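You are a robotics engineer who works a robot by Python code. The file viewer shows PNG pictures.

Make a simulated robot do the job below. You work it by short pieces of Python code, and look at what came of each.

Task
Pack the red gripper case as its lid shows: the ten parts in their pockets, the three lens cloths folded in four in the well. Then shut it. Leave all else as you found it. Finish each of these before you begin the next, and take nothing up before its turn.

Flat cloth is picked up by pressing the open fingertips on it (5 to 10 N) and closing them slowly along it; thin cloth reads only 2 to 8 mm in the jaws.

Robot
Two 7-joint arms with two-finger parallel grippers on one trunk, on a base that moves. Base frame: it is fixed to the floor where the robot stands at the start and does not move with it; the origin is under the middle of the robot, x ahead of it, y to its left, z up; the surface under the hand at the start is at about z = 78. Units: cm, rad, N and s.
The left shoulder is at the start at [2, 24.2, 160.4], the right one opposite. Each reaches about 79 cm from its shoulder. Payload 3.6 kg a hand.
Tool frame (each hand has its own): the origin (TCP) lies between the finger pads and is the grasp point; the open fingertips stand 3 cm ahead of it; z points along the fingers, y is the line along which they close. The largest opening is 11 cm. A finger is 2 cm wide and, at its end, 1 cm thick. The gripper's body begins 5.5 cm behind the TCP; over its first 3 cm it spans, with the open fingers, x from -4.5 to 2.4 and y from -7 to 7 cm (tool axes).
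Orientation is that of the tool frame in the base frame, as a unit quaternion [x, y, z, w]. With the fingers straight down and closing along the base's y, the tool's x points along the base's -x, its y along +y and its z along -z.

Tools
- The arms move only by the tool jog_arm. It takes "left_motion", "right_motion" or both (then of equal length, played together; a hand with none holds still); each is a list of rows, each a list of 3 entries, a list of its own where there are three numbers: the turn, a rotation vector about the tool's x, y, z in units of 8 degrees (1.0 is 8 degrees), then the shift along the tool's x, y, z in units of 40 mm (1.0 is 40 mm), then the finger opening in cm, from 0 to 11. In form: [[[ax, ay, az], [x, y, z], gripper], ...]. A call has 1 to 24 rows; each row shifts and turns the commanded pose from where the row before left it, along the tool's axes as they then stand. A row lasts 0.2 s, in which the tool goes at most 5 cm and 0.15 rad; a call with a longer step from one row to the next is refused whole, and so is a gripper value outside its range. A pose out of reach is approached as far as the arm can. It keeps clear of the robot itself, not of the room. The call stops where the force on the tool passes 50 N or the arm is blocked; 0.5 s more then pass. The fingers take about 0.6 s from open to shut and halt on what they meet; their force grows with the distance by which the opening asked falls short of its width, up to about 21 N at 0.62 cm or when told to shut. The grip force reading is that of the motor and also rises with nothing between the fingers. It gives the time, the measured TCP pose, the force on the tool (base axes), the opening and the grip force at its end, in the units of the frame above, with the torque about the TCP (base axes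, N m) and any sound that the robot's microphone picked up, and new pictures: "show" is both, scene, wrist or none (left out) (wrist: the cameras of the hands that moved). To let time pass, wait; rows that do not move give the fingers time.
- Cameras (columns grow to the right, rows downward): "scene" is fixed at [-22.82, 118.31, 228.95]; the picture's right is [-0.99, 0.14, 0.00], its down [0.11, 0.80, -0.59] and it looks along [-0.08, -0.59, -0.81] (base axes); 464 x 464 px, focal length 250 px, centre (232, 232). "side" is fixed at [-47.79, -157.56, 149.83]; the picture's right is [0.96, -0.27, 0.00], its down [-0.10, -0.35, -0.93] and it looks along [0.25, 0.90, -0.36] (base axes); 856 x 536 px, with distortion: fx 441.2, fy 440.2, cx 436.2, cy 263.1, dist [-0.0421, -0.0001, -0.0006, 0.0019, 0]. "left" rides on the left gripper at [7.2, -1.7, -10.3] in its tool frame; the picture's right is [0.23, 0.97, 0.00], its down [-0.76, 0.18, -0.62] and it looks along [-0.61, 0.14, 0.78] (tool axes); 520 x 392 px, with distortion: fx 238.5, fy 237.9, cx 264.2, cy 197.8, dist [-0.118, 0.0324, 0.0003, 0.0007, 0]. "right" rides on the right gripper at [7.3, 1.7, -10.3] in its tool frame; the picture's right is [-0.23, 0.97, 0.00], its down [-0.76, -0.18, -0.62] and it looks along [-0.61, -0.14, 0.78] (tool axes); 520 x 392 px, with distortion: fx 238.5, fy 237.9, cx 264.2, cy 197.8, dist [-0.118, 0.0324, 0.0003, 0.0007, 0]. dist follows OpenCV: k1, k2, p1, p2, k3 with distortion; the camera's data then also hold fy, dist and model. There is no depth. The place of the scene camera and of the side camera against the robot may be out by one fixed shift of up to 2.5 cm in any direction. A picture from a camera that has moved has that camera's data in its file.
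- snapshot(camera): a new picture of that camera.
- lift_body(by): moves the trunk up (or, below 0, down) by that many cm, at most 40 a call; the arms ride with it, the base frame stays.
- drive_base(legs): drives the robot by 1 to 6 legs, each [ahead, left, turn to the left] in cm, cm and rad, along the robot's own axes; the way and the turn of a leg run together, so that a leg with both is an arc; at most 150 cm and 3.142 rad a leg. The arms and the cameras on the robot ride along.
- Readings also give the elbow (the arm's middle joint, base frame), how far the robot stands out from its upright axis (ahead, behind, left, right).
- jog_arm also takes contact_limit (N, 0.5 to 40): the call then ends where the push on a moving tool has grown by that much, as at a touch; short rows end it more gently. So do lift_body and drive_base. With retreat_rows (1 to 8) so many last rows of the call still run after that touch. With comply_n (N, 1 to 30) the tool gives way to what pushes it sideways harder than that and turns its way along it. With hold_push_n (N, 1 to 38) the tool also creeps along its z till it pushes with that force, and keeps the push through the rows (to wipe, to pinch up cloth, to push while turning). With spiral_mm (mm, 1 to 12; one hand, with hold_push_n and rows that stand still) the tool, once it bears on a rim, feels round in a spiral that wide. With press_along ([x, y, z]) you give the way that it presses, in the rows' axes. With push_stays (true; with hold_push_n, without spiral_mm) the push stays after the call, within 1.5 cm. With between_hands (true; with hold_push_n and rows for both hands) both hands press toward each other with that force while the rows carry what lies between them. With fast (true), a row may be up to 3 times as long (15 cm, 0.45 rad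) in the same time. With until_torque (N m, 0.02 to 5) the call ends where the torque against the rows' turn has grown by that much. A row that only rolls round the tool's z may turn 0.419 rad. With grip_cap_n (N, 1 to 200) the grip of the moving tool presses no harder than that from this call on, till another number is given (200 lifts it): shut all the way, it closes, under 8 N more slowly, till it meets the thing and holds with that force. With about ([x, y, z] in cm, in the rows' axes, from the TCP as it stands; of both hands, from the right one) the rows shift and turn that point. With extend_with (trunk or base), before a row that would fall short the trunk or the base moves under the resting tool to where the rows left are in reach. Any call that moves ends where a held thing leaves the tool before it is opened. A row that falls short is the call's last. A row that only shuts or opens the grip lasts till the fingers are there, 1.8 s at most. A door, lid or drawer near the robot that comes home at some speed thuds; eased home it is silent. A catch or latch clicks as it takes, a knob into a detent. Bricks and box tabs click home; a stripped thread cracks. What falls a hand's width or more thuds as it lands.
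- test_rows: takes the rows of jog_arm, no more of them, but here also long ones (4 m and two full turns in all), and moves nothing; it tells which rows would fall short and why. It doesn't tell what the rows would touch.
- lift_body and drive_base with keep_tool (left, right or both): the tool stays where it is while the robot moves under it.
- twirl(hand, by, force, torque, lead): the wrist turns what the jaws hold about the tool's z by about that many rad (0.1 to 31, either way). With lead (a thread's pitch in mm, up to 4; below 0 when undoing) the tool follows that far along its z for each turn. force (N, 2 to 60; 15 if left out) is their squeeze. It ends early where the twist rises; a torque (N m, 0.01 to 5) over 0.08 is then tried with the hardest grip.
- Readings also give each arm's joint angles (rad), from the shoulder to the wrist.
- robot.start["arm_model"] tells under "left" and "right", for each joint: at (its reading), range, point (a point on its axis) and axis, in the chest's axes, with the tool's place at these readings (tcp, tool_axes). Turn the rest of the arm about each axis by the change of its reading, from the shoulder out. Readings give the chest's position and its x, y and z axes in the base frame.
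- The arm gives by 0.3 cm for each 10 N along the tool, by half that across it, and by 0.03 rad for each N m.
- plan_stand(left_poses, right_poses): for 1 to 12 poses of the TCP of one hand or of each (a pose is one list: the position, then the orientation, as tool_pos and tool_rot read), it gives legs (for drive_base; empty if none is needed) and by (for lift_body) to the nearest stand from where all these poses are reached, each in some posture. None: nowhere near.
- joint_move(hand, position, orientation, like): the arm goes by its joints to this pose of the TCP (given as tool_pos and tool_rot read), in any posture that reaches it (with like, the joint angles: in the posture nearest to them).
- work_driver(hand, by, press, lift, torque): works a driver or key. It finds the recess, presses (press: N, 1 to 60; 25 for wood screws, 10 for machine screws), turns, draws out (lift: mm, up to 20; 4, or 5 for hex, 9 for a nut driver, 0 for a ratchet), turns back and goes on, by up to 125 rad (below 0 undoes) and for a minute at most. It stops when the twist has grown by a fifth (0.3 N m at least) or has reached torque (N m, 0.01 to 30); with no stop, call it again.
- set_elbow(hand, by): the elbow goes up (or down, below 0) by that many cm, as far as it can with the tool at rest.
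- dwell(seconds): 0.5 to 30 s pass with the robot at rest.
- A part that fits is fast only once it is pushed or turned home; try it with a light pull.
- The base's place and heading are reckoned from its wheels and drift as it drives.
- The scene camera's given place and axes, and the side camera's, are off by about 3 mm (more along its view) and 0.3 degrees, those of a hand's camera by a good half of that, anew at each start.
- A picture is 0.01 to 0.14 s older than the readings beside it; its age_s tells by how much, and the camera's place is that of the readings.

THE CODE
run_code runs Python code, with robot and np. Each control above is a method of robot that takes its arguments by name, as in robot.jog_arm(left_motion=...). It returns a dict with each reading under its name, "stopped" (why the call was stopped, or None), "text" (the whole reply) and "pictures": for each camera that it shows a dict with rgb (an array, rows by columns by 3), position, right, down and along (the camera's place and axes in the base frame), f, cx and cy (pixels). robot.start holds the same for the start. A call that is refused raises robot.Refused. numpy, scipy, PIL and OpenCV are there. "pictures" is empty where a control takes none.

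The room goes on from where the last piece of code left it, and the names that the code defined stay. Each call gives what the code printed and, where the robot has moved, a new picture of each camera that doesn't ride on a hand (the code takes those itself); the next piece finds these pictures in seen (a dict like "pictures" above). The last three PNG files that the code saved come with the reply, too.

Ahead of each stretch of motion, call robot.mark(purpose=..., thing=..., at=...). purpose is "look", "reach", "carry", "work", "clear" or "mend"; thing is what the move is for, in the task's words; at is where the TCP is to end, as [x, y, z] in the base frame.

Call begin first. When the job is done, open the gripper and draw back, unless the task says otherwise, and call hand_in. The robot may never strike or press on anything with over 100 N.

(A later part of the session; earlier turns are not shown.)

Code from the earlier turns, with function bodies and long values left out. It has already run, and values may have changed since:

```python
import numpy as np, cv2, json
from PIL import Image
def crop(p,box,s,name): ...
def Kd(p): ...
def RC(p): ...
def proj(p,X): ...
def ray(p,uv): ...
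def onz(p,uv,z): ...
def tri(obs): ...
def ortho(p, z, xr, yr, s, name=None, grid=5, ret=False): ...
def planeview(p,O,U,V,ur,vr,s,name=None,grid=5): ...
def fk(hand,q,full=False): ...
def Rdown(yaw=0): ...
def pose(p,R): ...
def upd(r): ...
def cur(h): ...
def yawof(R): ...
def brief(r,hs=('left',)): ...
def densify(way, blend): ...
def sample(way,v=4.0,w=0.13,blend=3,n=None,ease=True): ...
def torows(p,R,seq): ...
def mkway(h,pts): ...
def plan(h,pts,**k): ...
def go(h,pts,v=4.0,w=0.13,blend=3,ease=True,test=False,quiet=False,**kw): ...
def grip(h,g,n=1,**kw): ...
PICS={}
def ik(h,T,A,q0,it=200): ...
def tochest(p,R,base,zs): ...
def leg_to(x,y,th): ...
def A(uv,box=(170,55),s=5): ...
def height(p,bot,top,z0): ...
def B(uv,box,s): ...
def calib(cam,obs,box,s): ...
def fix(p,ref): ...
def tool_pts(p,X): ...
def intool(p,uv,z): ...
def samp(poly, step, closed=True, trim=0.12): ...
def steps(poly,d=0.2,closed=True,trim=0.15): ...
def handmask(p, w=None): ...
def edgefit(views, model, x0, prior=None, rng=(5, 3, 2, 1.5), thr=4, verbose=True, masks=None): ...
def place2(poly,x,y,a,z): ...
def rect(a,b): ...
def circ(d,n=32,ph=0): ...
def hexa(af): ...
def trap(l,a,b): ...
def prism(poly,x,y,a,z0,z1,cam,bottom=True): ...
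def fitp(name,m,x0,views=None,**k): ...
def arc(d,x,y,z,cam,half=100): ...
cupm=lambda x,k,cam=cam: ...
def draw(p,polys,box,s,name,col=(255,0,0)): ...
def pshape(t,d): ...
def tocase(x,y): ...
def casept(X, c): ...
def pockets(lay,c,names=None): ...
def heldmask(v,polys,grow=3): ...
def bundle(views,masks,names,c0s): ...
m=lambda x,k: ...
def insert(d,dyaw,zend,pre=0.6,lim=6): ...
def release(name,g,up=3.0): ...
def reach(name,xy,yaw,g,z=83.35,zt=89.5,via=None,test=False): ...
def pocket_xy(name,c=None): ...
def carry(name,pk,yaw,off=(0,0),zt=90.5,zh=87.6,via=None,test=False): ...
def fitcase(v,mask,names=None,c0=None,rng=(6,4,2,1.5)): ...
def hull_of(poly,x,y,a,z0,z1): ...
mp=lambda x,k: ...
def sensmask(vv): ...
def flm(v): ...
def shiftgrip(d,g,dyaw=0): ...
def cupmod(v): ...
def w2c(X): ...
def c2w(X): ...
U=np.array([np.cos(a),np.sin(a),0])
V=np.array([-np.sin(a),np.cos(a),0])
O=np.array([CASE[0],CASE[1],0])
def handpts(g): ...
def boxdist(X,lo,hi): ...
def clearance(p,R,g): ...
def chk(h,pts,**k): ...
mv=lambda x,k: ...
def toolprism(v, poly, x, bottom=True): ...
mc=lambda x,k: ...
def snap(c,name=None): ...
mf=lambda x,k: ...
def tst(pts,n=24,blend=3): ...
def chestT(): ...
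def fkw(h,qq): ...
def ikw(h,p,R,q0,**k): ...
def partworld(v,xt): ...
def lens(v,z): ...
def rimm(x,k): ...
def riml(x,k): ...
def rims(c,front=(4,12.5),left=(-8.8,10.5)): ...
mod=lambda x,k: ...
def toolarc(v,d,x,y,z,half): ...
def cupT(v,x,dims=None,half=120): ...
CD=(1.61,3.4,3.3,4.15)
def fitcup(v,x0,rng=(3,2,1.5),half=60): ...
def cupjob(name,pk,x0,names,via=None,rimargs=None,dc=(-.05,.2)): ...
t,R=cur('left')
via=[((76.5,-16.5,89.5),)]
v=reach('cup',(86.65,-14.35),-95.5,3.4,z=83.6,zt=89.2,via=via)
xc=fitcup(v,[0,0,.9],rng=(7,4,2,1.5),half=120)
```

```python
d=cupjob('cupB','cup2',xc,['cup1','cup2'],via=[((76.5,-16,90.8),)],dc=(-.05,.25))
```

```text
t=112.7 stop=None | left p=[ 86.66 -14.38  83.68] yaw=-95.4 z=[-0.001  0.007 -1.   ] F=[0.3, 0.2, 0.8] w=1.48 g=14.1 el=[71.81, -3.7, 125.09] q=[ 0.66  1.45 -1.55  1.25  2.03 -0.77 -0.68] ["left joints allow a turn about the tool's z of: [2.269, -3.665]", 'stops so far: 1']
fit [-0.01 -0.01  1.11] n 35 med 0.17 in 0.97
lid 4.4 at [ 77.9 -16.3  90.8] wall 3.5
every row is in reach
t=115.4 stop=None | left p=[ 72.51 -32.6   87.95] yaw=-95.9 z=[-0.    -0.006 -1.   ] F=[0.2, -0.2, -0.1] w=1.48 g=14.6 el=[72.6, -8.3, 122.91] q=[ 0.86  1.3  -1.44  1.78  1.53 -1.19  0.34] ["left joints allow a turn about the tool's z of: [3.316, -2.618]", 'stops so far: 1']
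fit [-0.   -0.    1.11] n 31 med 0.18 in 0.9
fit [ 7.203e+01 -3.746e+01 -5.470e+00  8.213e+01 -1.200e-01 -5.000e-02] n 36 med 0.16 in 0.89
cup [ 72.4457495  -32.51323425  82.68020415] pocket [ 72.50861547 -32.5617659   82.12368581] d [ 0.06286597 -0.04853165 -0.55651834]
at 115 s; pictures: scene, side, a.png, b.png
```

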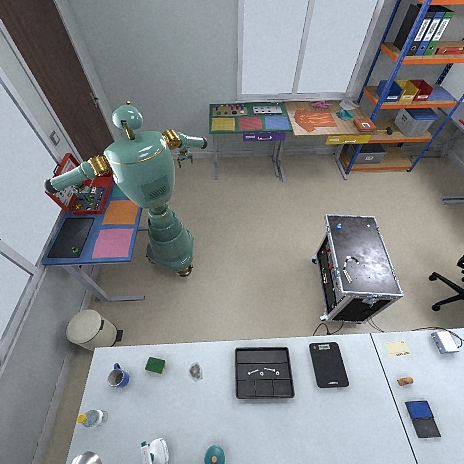

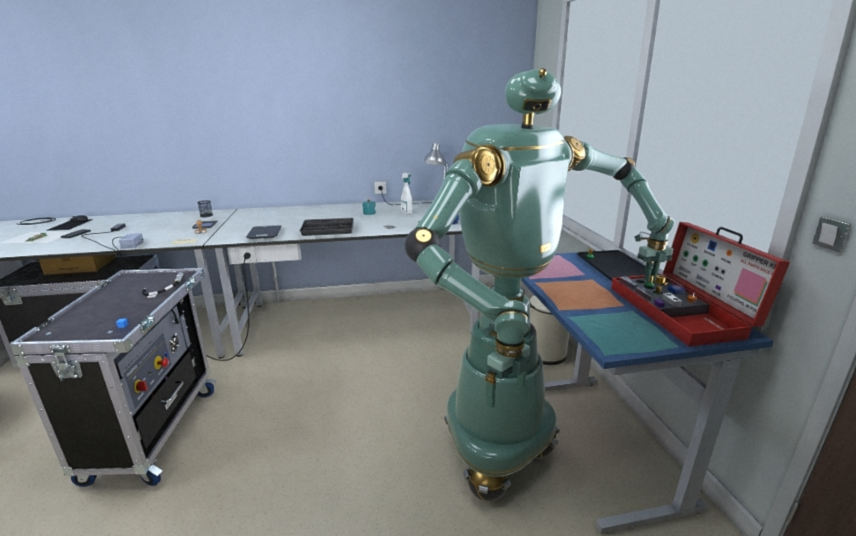

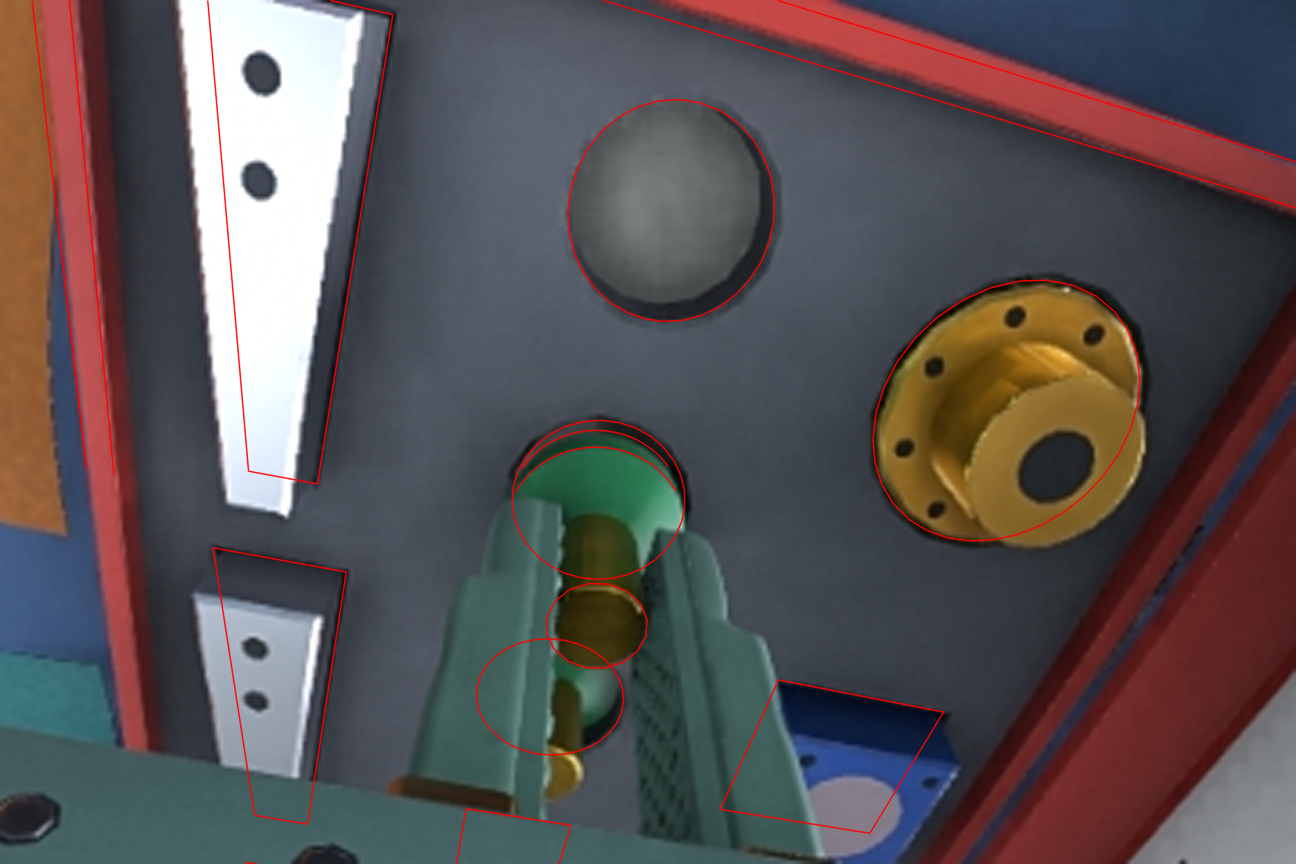

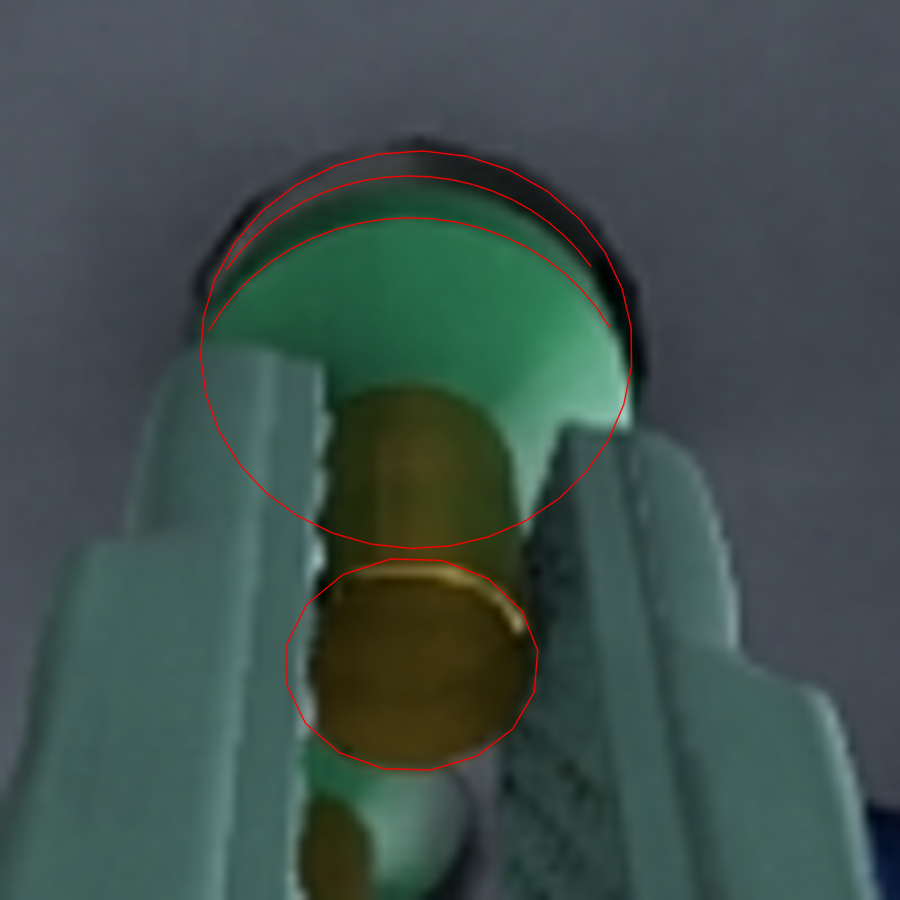

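```python
r=insert((0.04,-0.03),0,85.55,pre=0.3)
v=snap('left','cupB_in');crop(v,(160,60,380,230),4,'a.png')
if cur('left')[0][2]<86.0:
    v=release('cup',2.5,up=3.2);crop(v,(160,60,380,230),4,'c.png')
    reach('cup',(76.0,10.1),-95.5,3.4,z=83.6,zt=89.2,test=True)
```

```text
t=117.3 stop=stopped in row 6 (left hand): the force on the tool changed by as much as was asked; the commanded pose now lies on the row's line, as far along as the tool got | left p=[ 72.55 -32.63  85.8 ] yaw=-95.9 z=[-0.002 -0.007 -1.   ] F=[0.8, -1.1, -0.5] w=1.48 g=14.4 el=[72.38, -8.99, 121.8] q=[ 0.82  1.26 -1.44  1.73  1.5  -1.14  0.32] ["left joints allow a turn about the tool's z of: [3.316, -2.618]", 'stops so far: 1', "stopped in row 6 (left hand): the force on the tool changed by as much as was asked; the commanded pose now lies on the row's line, as far along as the tool got"]
t=118.8 stop=None | left p=[ 72.5 -32.6  89. ] yaw=-95.9 z=[ 0.001 -0.007 -1.   ] F=[0.1, -0.3, -0.1] w=2.51 g=0.1 el=[72.59, -7.9, 123.39] q=[ 0.86  1.32 -1.42  1.81  1.55 -1.22  0.35] ["left joints allow a turn about the tool's z of: [3.316, -2.618]", 'stops so far: 1']
14 rows: every row is in reach
at 119 s; pictures: scene, side, a.png, c.png
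```

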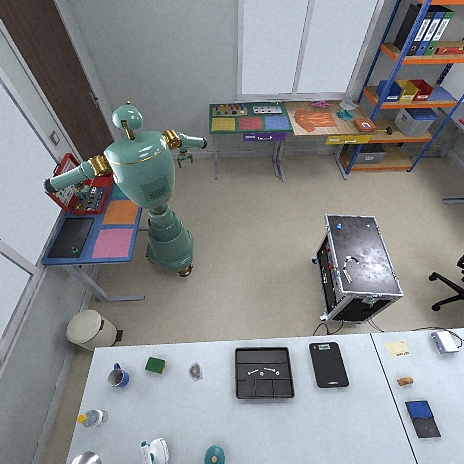

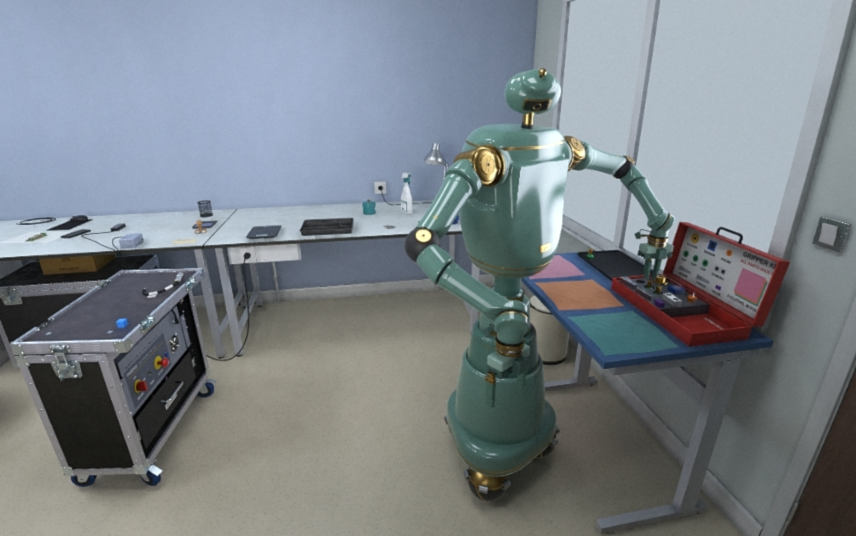

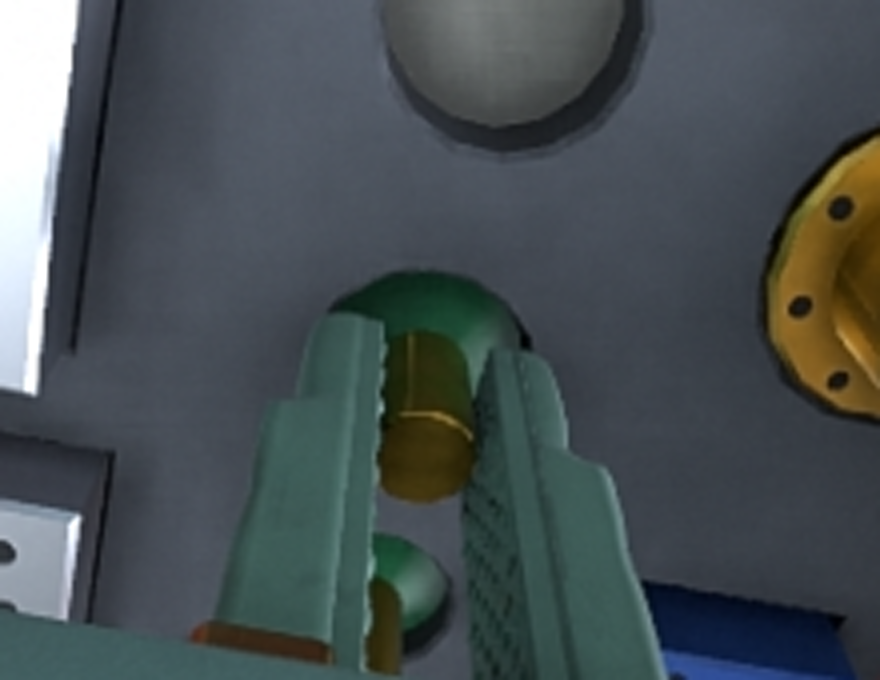

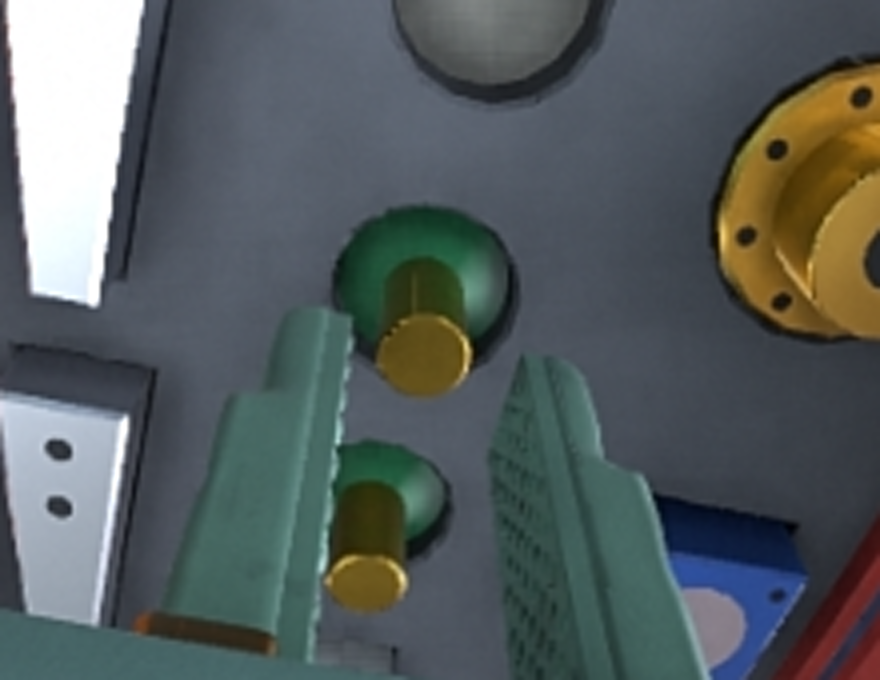

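```python
v=reach('cup',(76.0,10.1),-95.5,3.4,z=83.6,zt=89.2)
xc=fitcup(v,[0,0,.9],rng=(7,4,2,1.5),half=120)
draw(v,cupT(v,xc,CD),(190,90,340,220),7,'b.png')
```

```text
t=122.7 stop=None | left p=[75.77 10.15 83.71] yaw=-95.3 z=[ 0.     0.003 -1.   ] F=[0.1, -0.3, 0.1] w=3.38 g=0.1 el=[56.6, 13.5, 124.21] q=[ 1.84  2.29 -2.55  1.42  1.76 -0.86 -1.11] ["left joints allow a turn about the tool's z of: [1.92, -4.014]", 'stops so far: 1']
fit [0.09 0.46 1.05] n 36 med 0.15 in 0.97
at 123 s; pictures: scene, side, b.png
```

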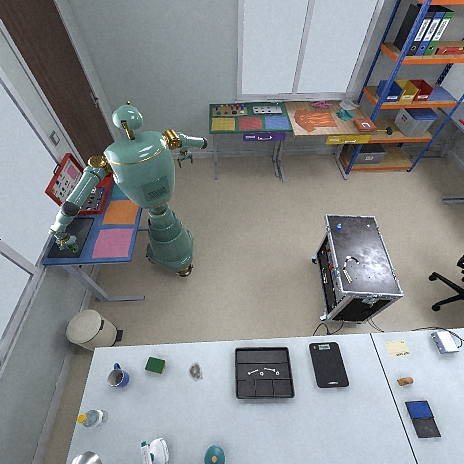

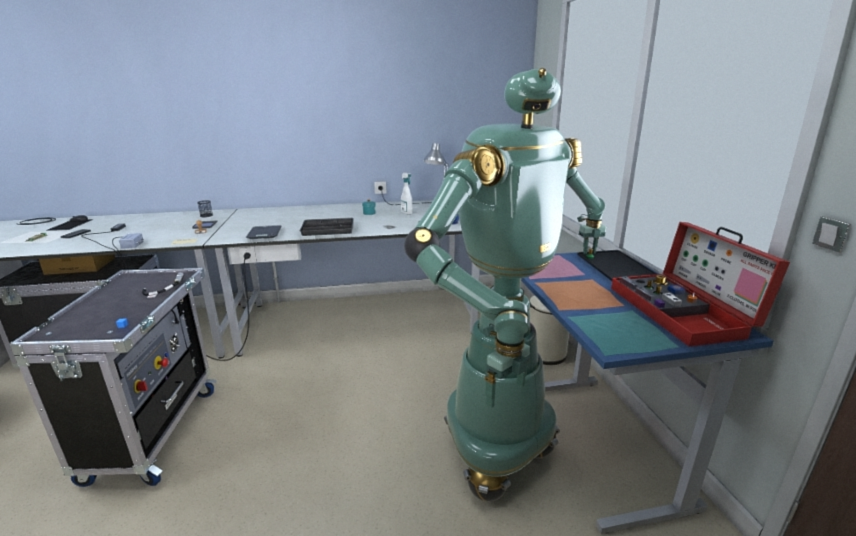

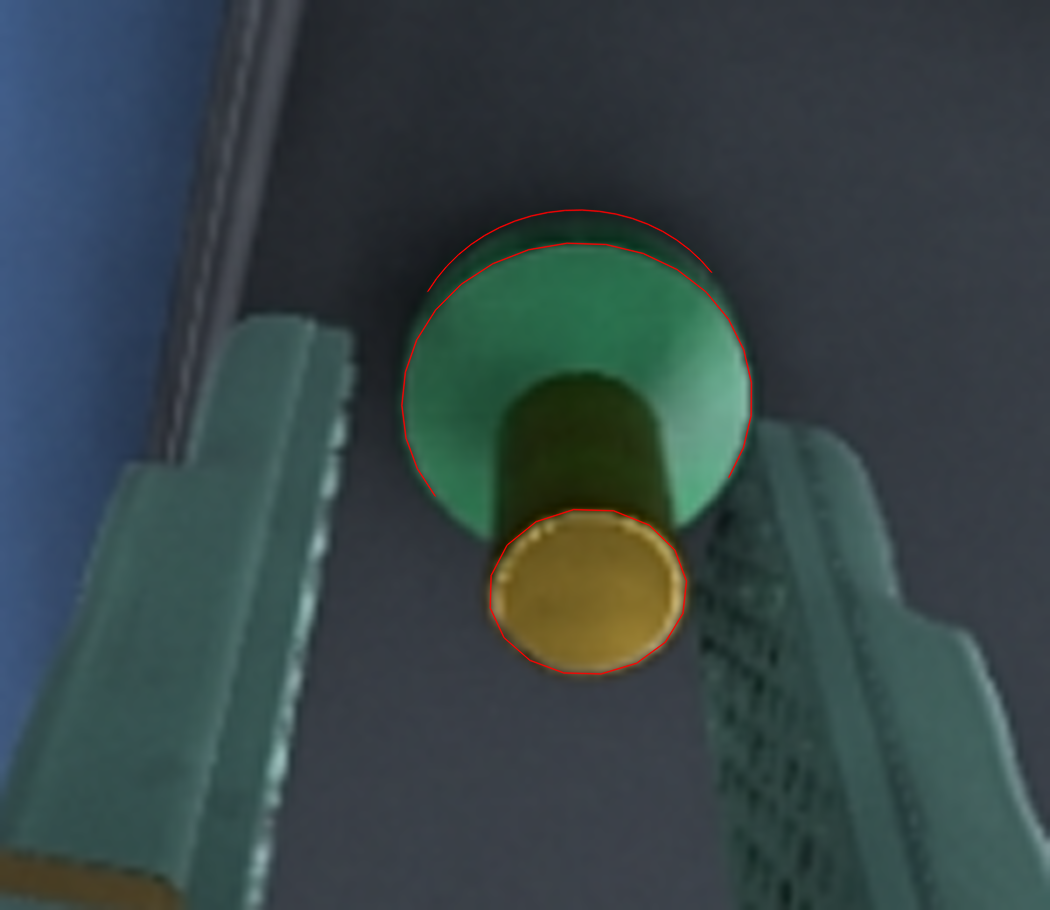

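```python
t,R=cur('left');dd=R@np.array([xc[0],xc[1],0])
_grip=grip
def grip_once(h,g): shiftgrip([dd[0],dd[1],-0.05],g)
grip=grip_once
try: d=cupjob('cupL','cup1',[0,0,1.0],['cup1'],rimargs=dict(front=(4,12.5),left=(-8.8,-3)),dc=(-.05,.25))
finally: grip=_grip
```

```text
t=123.8 stop=None | left p=[76.31 10.23 83.72] yaw=-95.1 z=[ 0.002  0.004 -1.   ] F=[0.2, 0.3, 0.3] w=1.48 g=14.7 el=[56.89, 13.29, 123.99] q=[ 1.84  2.28 -2.56  1.4   1.78 -0.86 -1.12] ["left joints allow a turn about the tool's z of: [1.92, -4.014]", 'stops so far: 1']
fit [-0.05 -0.01  1.1 ] n 35 med 0.17 in 0.97
lid 6.2 at [ 73.1 -27.4  87.9] wall 15.8
every row is in reach
t=127.0 stop=None | left p=[ 72.99 -27.11  87.87] yaw=-95.6 z=[-0.01  -0.001 -1.   ] F=[-0.2, -0.1, -0.3] w=1.48 g=15.3 el=[72.9, -6.3, 127.12] q=[ 1.38  1.42 -2.12  1.86  1.51 -0.96  0.27] ["left joints allow a turn about the tool's z of: [3.316, -2.618]", 'stops so far: 1']
fit [-0.07 -0.01  1.15] n 32 med 0.19 in 0.91
fit [ 7.197e+01 -3.754e+01 -5.670e+00  8.210e+01 -5.800e-01  2.000e-02] n 143 med 0.3 in 0.99
cup [ 72.90775974 -27.06407142  82.57110167] pocket [ 73.01278472 -27.18516112  81.99728003] d [ 0.10502498 -0.12108969 -0.57382164]
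at 127 s; pictures: scene, side, a.png, b.png
```

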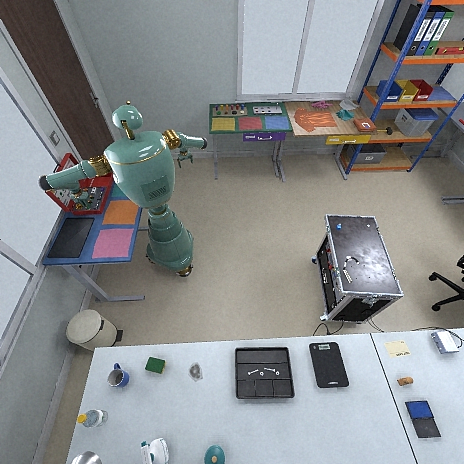

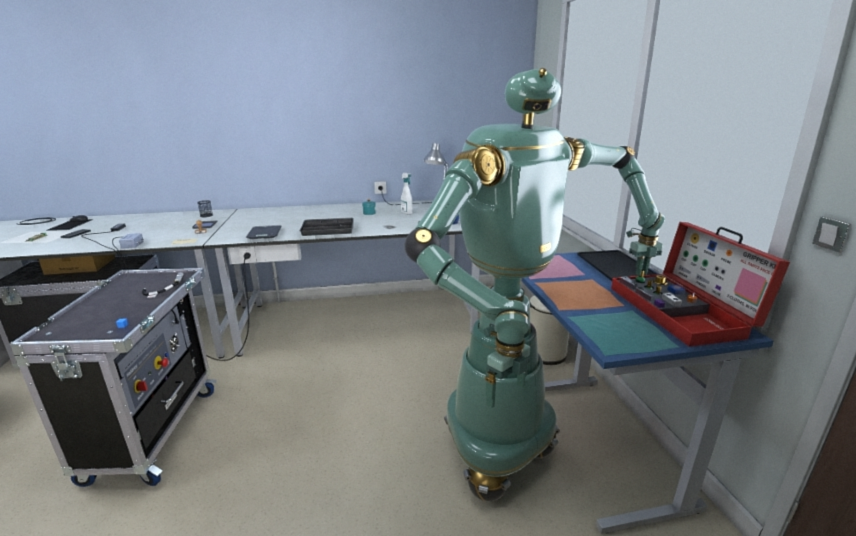

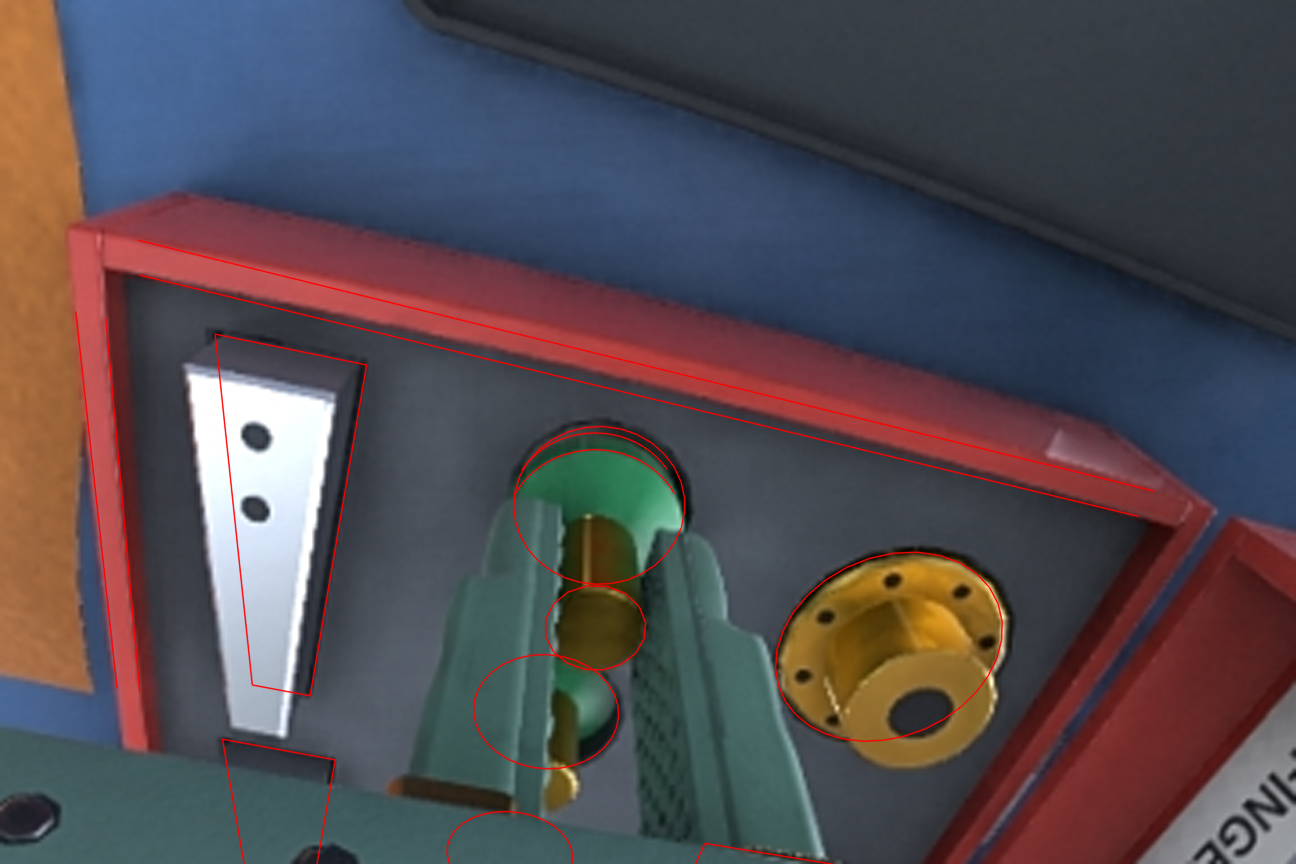

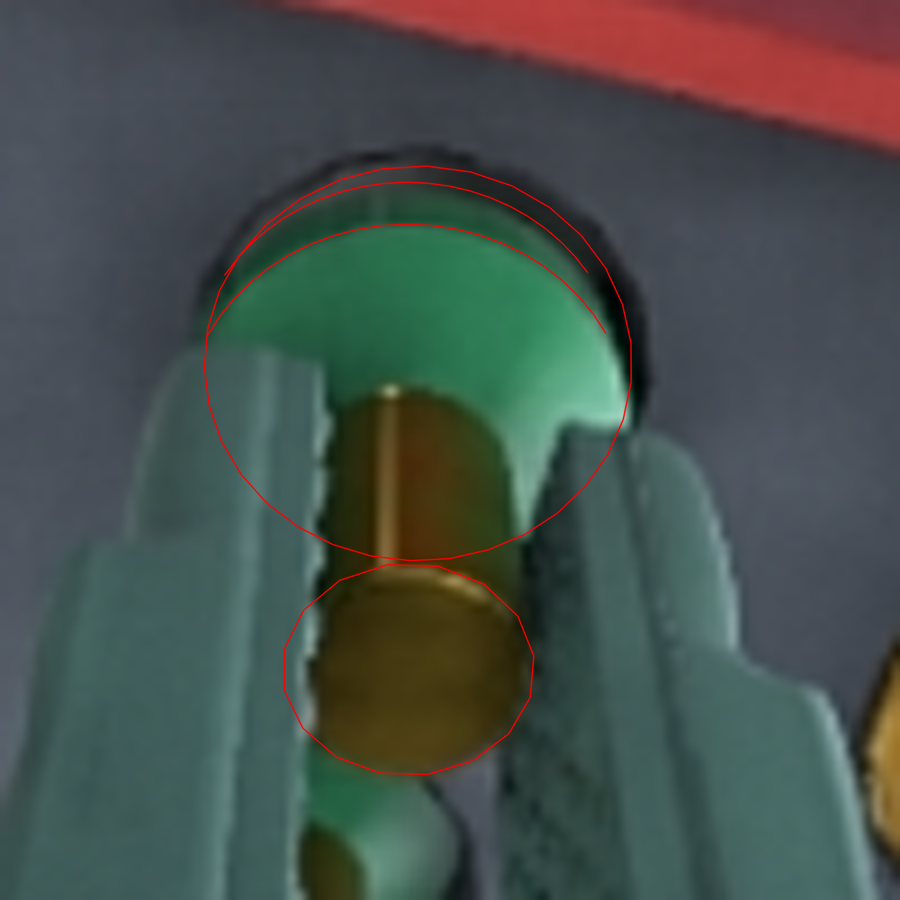

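```python
r=insert((0.1,-0.05),0,85.55,pre=0.25)
v=snap('left','cupL_in');crop(v,(100,30,440,250),4,'a.png')
```

```text
t=129.0 stop=stopped in row 6 (left hand): the force on the tool changed by as much as was asked; the commanded pose now lies on the row's line, as far along as the tool got | left p=[ 73.13 -27.2   85.78] yaw=-95.6 z=[-0.007 -0.001 -1.   ] F=[-0.3, 0.1, 1.4] w=1.48 g=14.7 el=[73.1, -7.69, 126.19] q=[ 1.32  1.36 -2.12  1.79  1.48 -0.89  0.26] ["left joints allow a turn about the tool's z of: [3.142, -2.618]", 'stops so far: 1', "stopped in row 6 (left hand): the force on the tool changed by as much as was asked; the commanded pose now lies on the row's line, as far along as the tool got"]
at 129 s; pictures: scene, side, a.png
```

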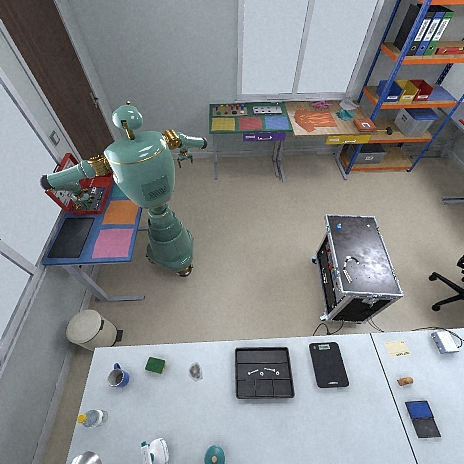

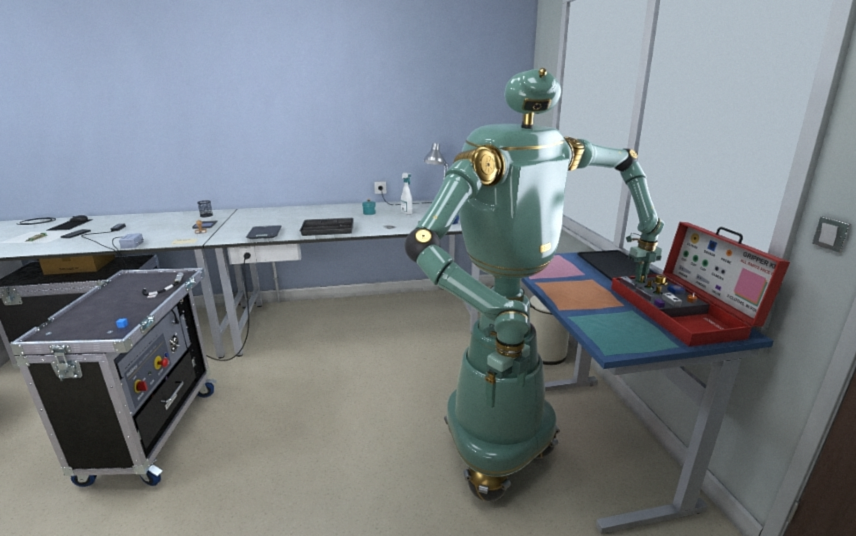

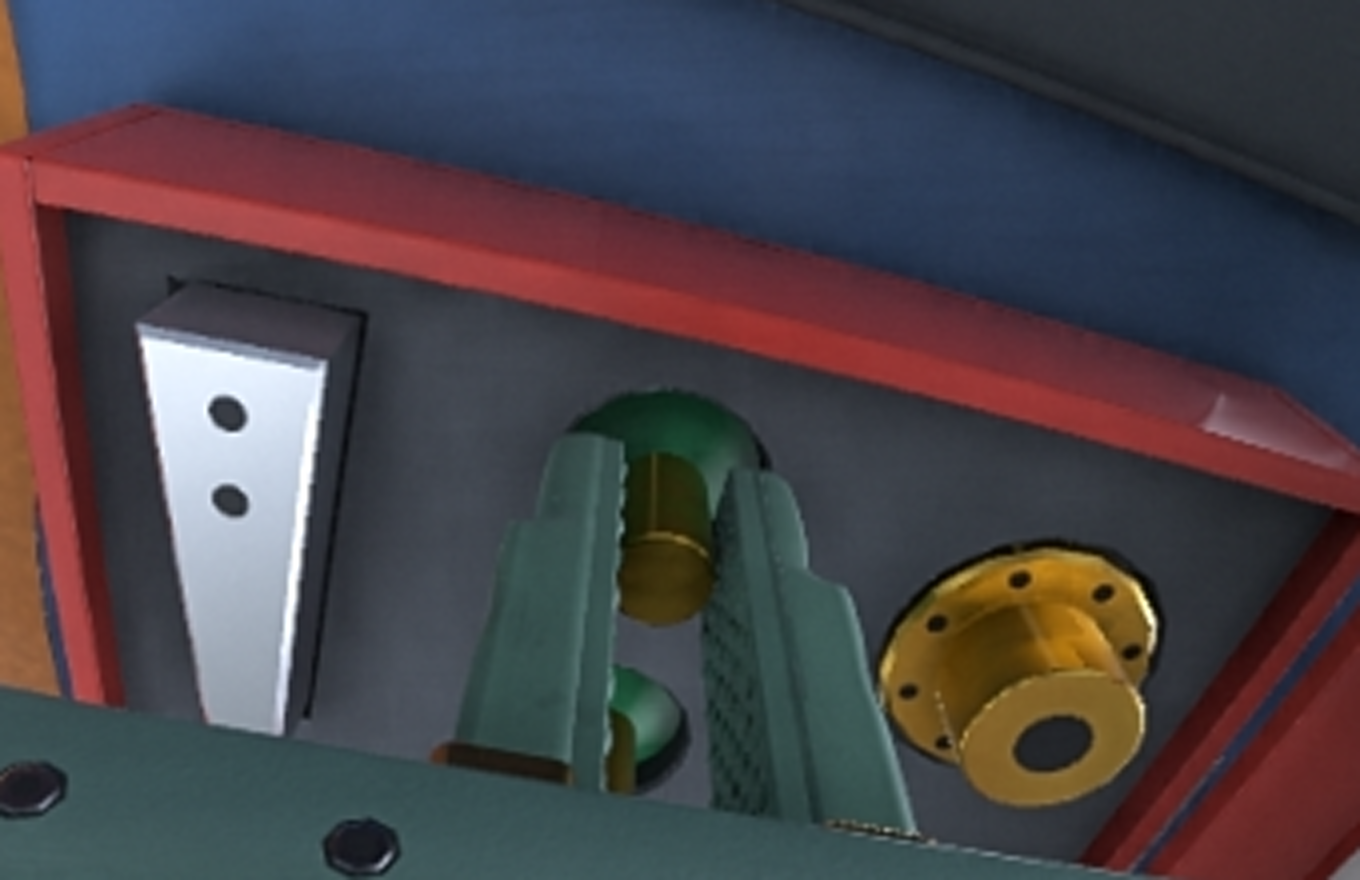

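```python
v=release('cup',2.5,up=4.5);crop(v,(0,0,520,260),2.6,'a.png')
import matplotlib
```

```text
t=130.6 stop=None | left p=[ 73.1  -27.17  90.29] yaw=-95.6 z=[-0.007 -0.001 -1.   ] F=[0.1, 0.1, 0.1] w=2.51 g=0.0 el=[72.5, -4.81, 127.81] q=[ 1.4   1.48 -2.06  1.91  1.55 -1.06  0.28] ["left joints allow a turn about the tool's z of: [3.142, -2.618]", 'stops so far: 1']
Traceback (most recent call last):
  File "code63", line 3, in <module>
    import matplotlib
ModuleNotFoundError: No module named 'matplotlib'
at 131 s; pictures: scene, side, a.png
```

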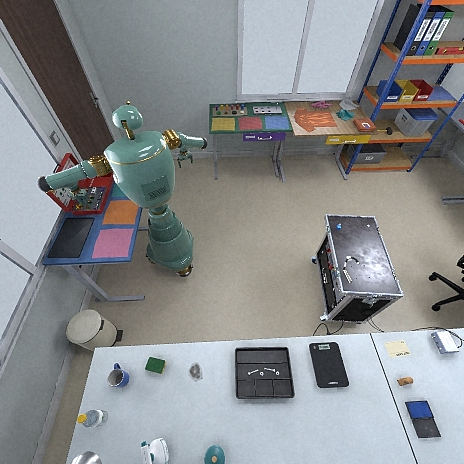

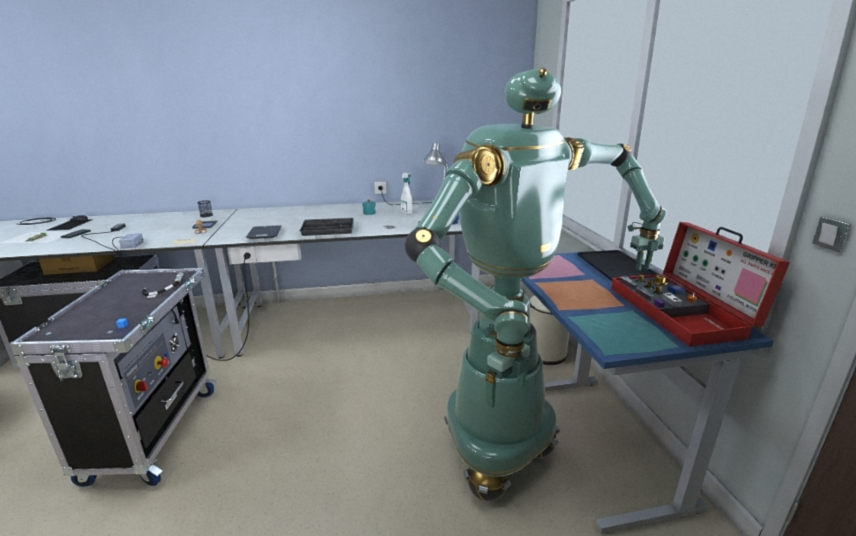

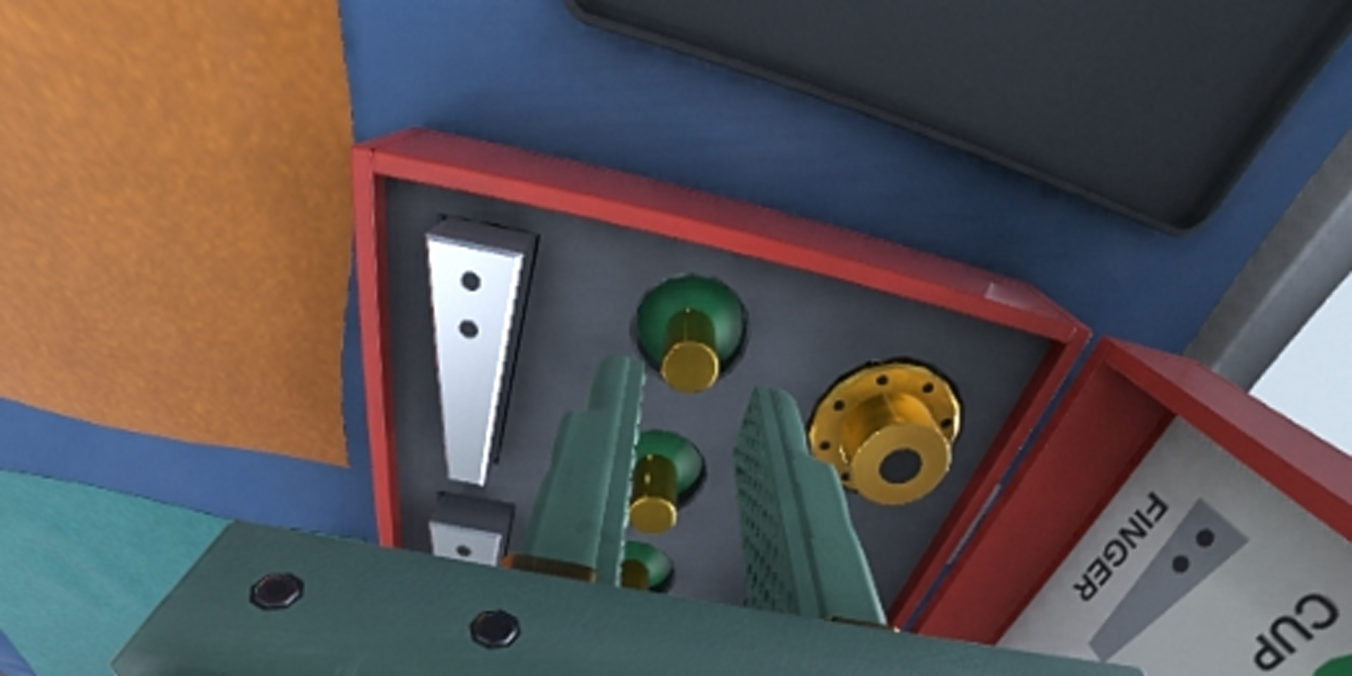

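```python
o1=ortho(PICS['f1_in'],78.2,(52,66),(-40,-10),40,grid=0)
o2=ortho(PICS['valve_h'],78.2,(52,66),(-62,-32),40,grid=0)
Image.fromarray(np.r_[o1,o2]).save('a.png')
ortho(PICS['L0'],78.2,(26,66),(-70,-25),24,'b.png')
planeview(PICS['camera_done'],O+[0,0,78.6],-V,U,(8,36),(-12,16),30,'c.png',grid=2);
```

```text
at 131 s; pictures: a.png, b.png, c.png
```

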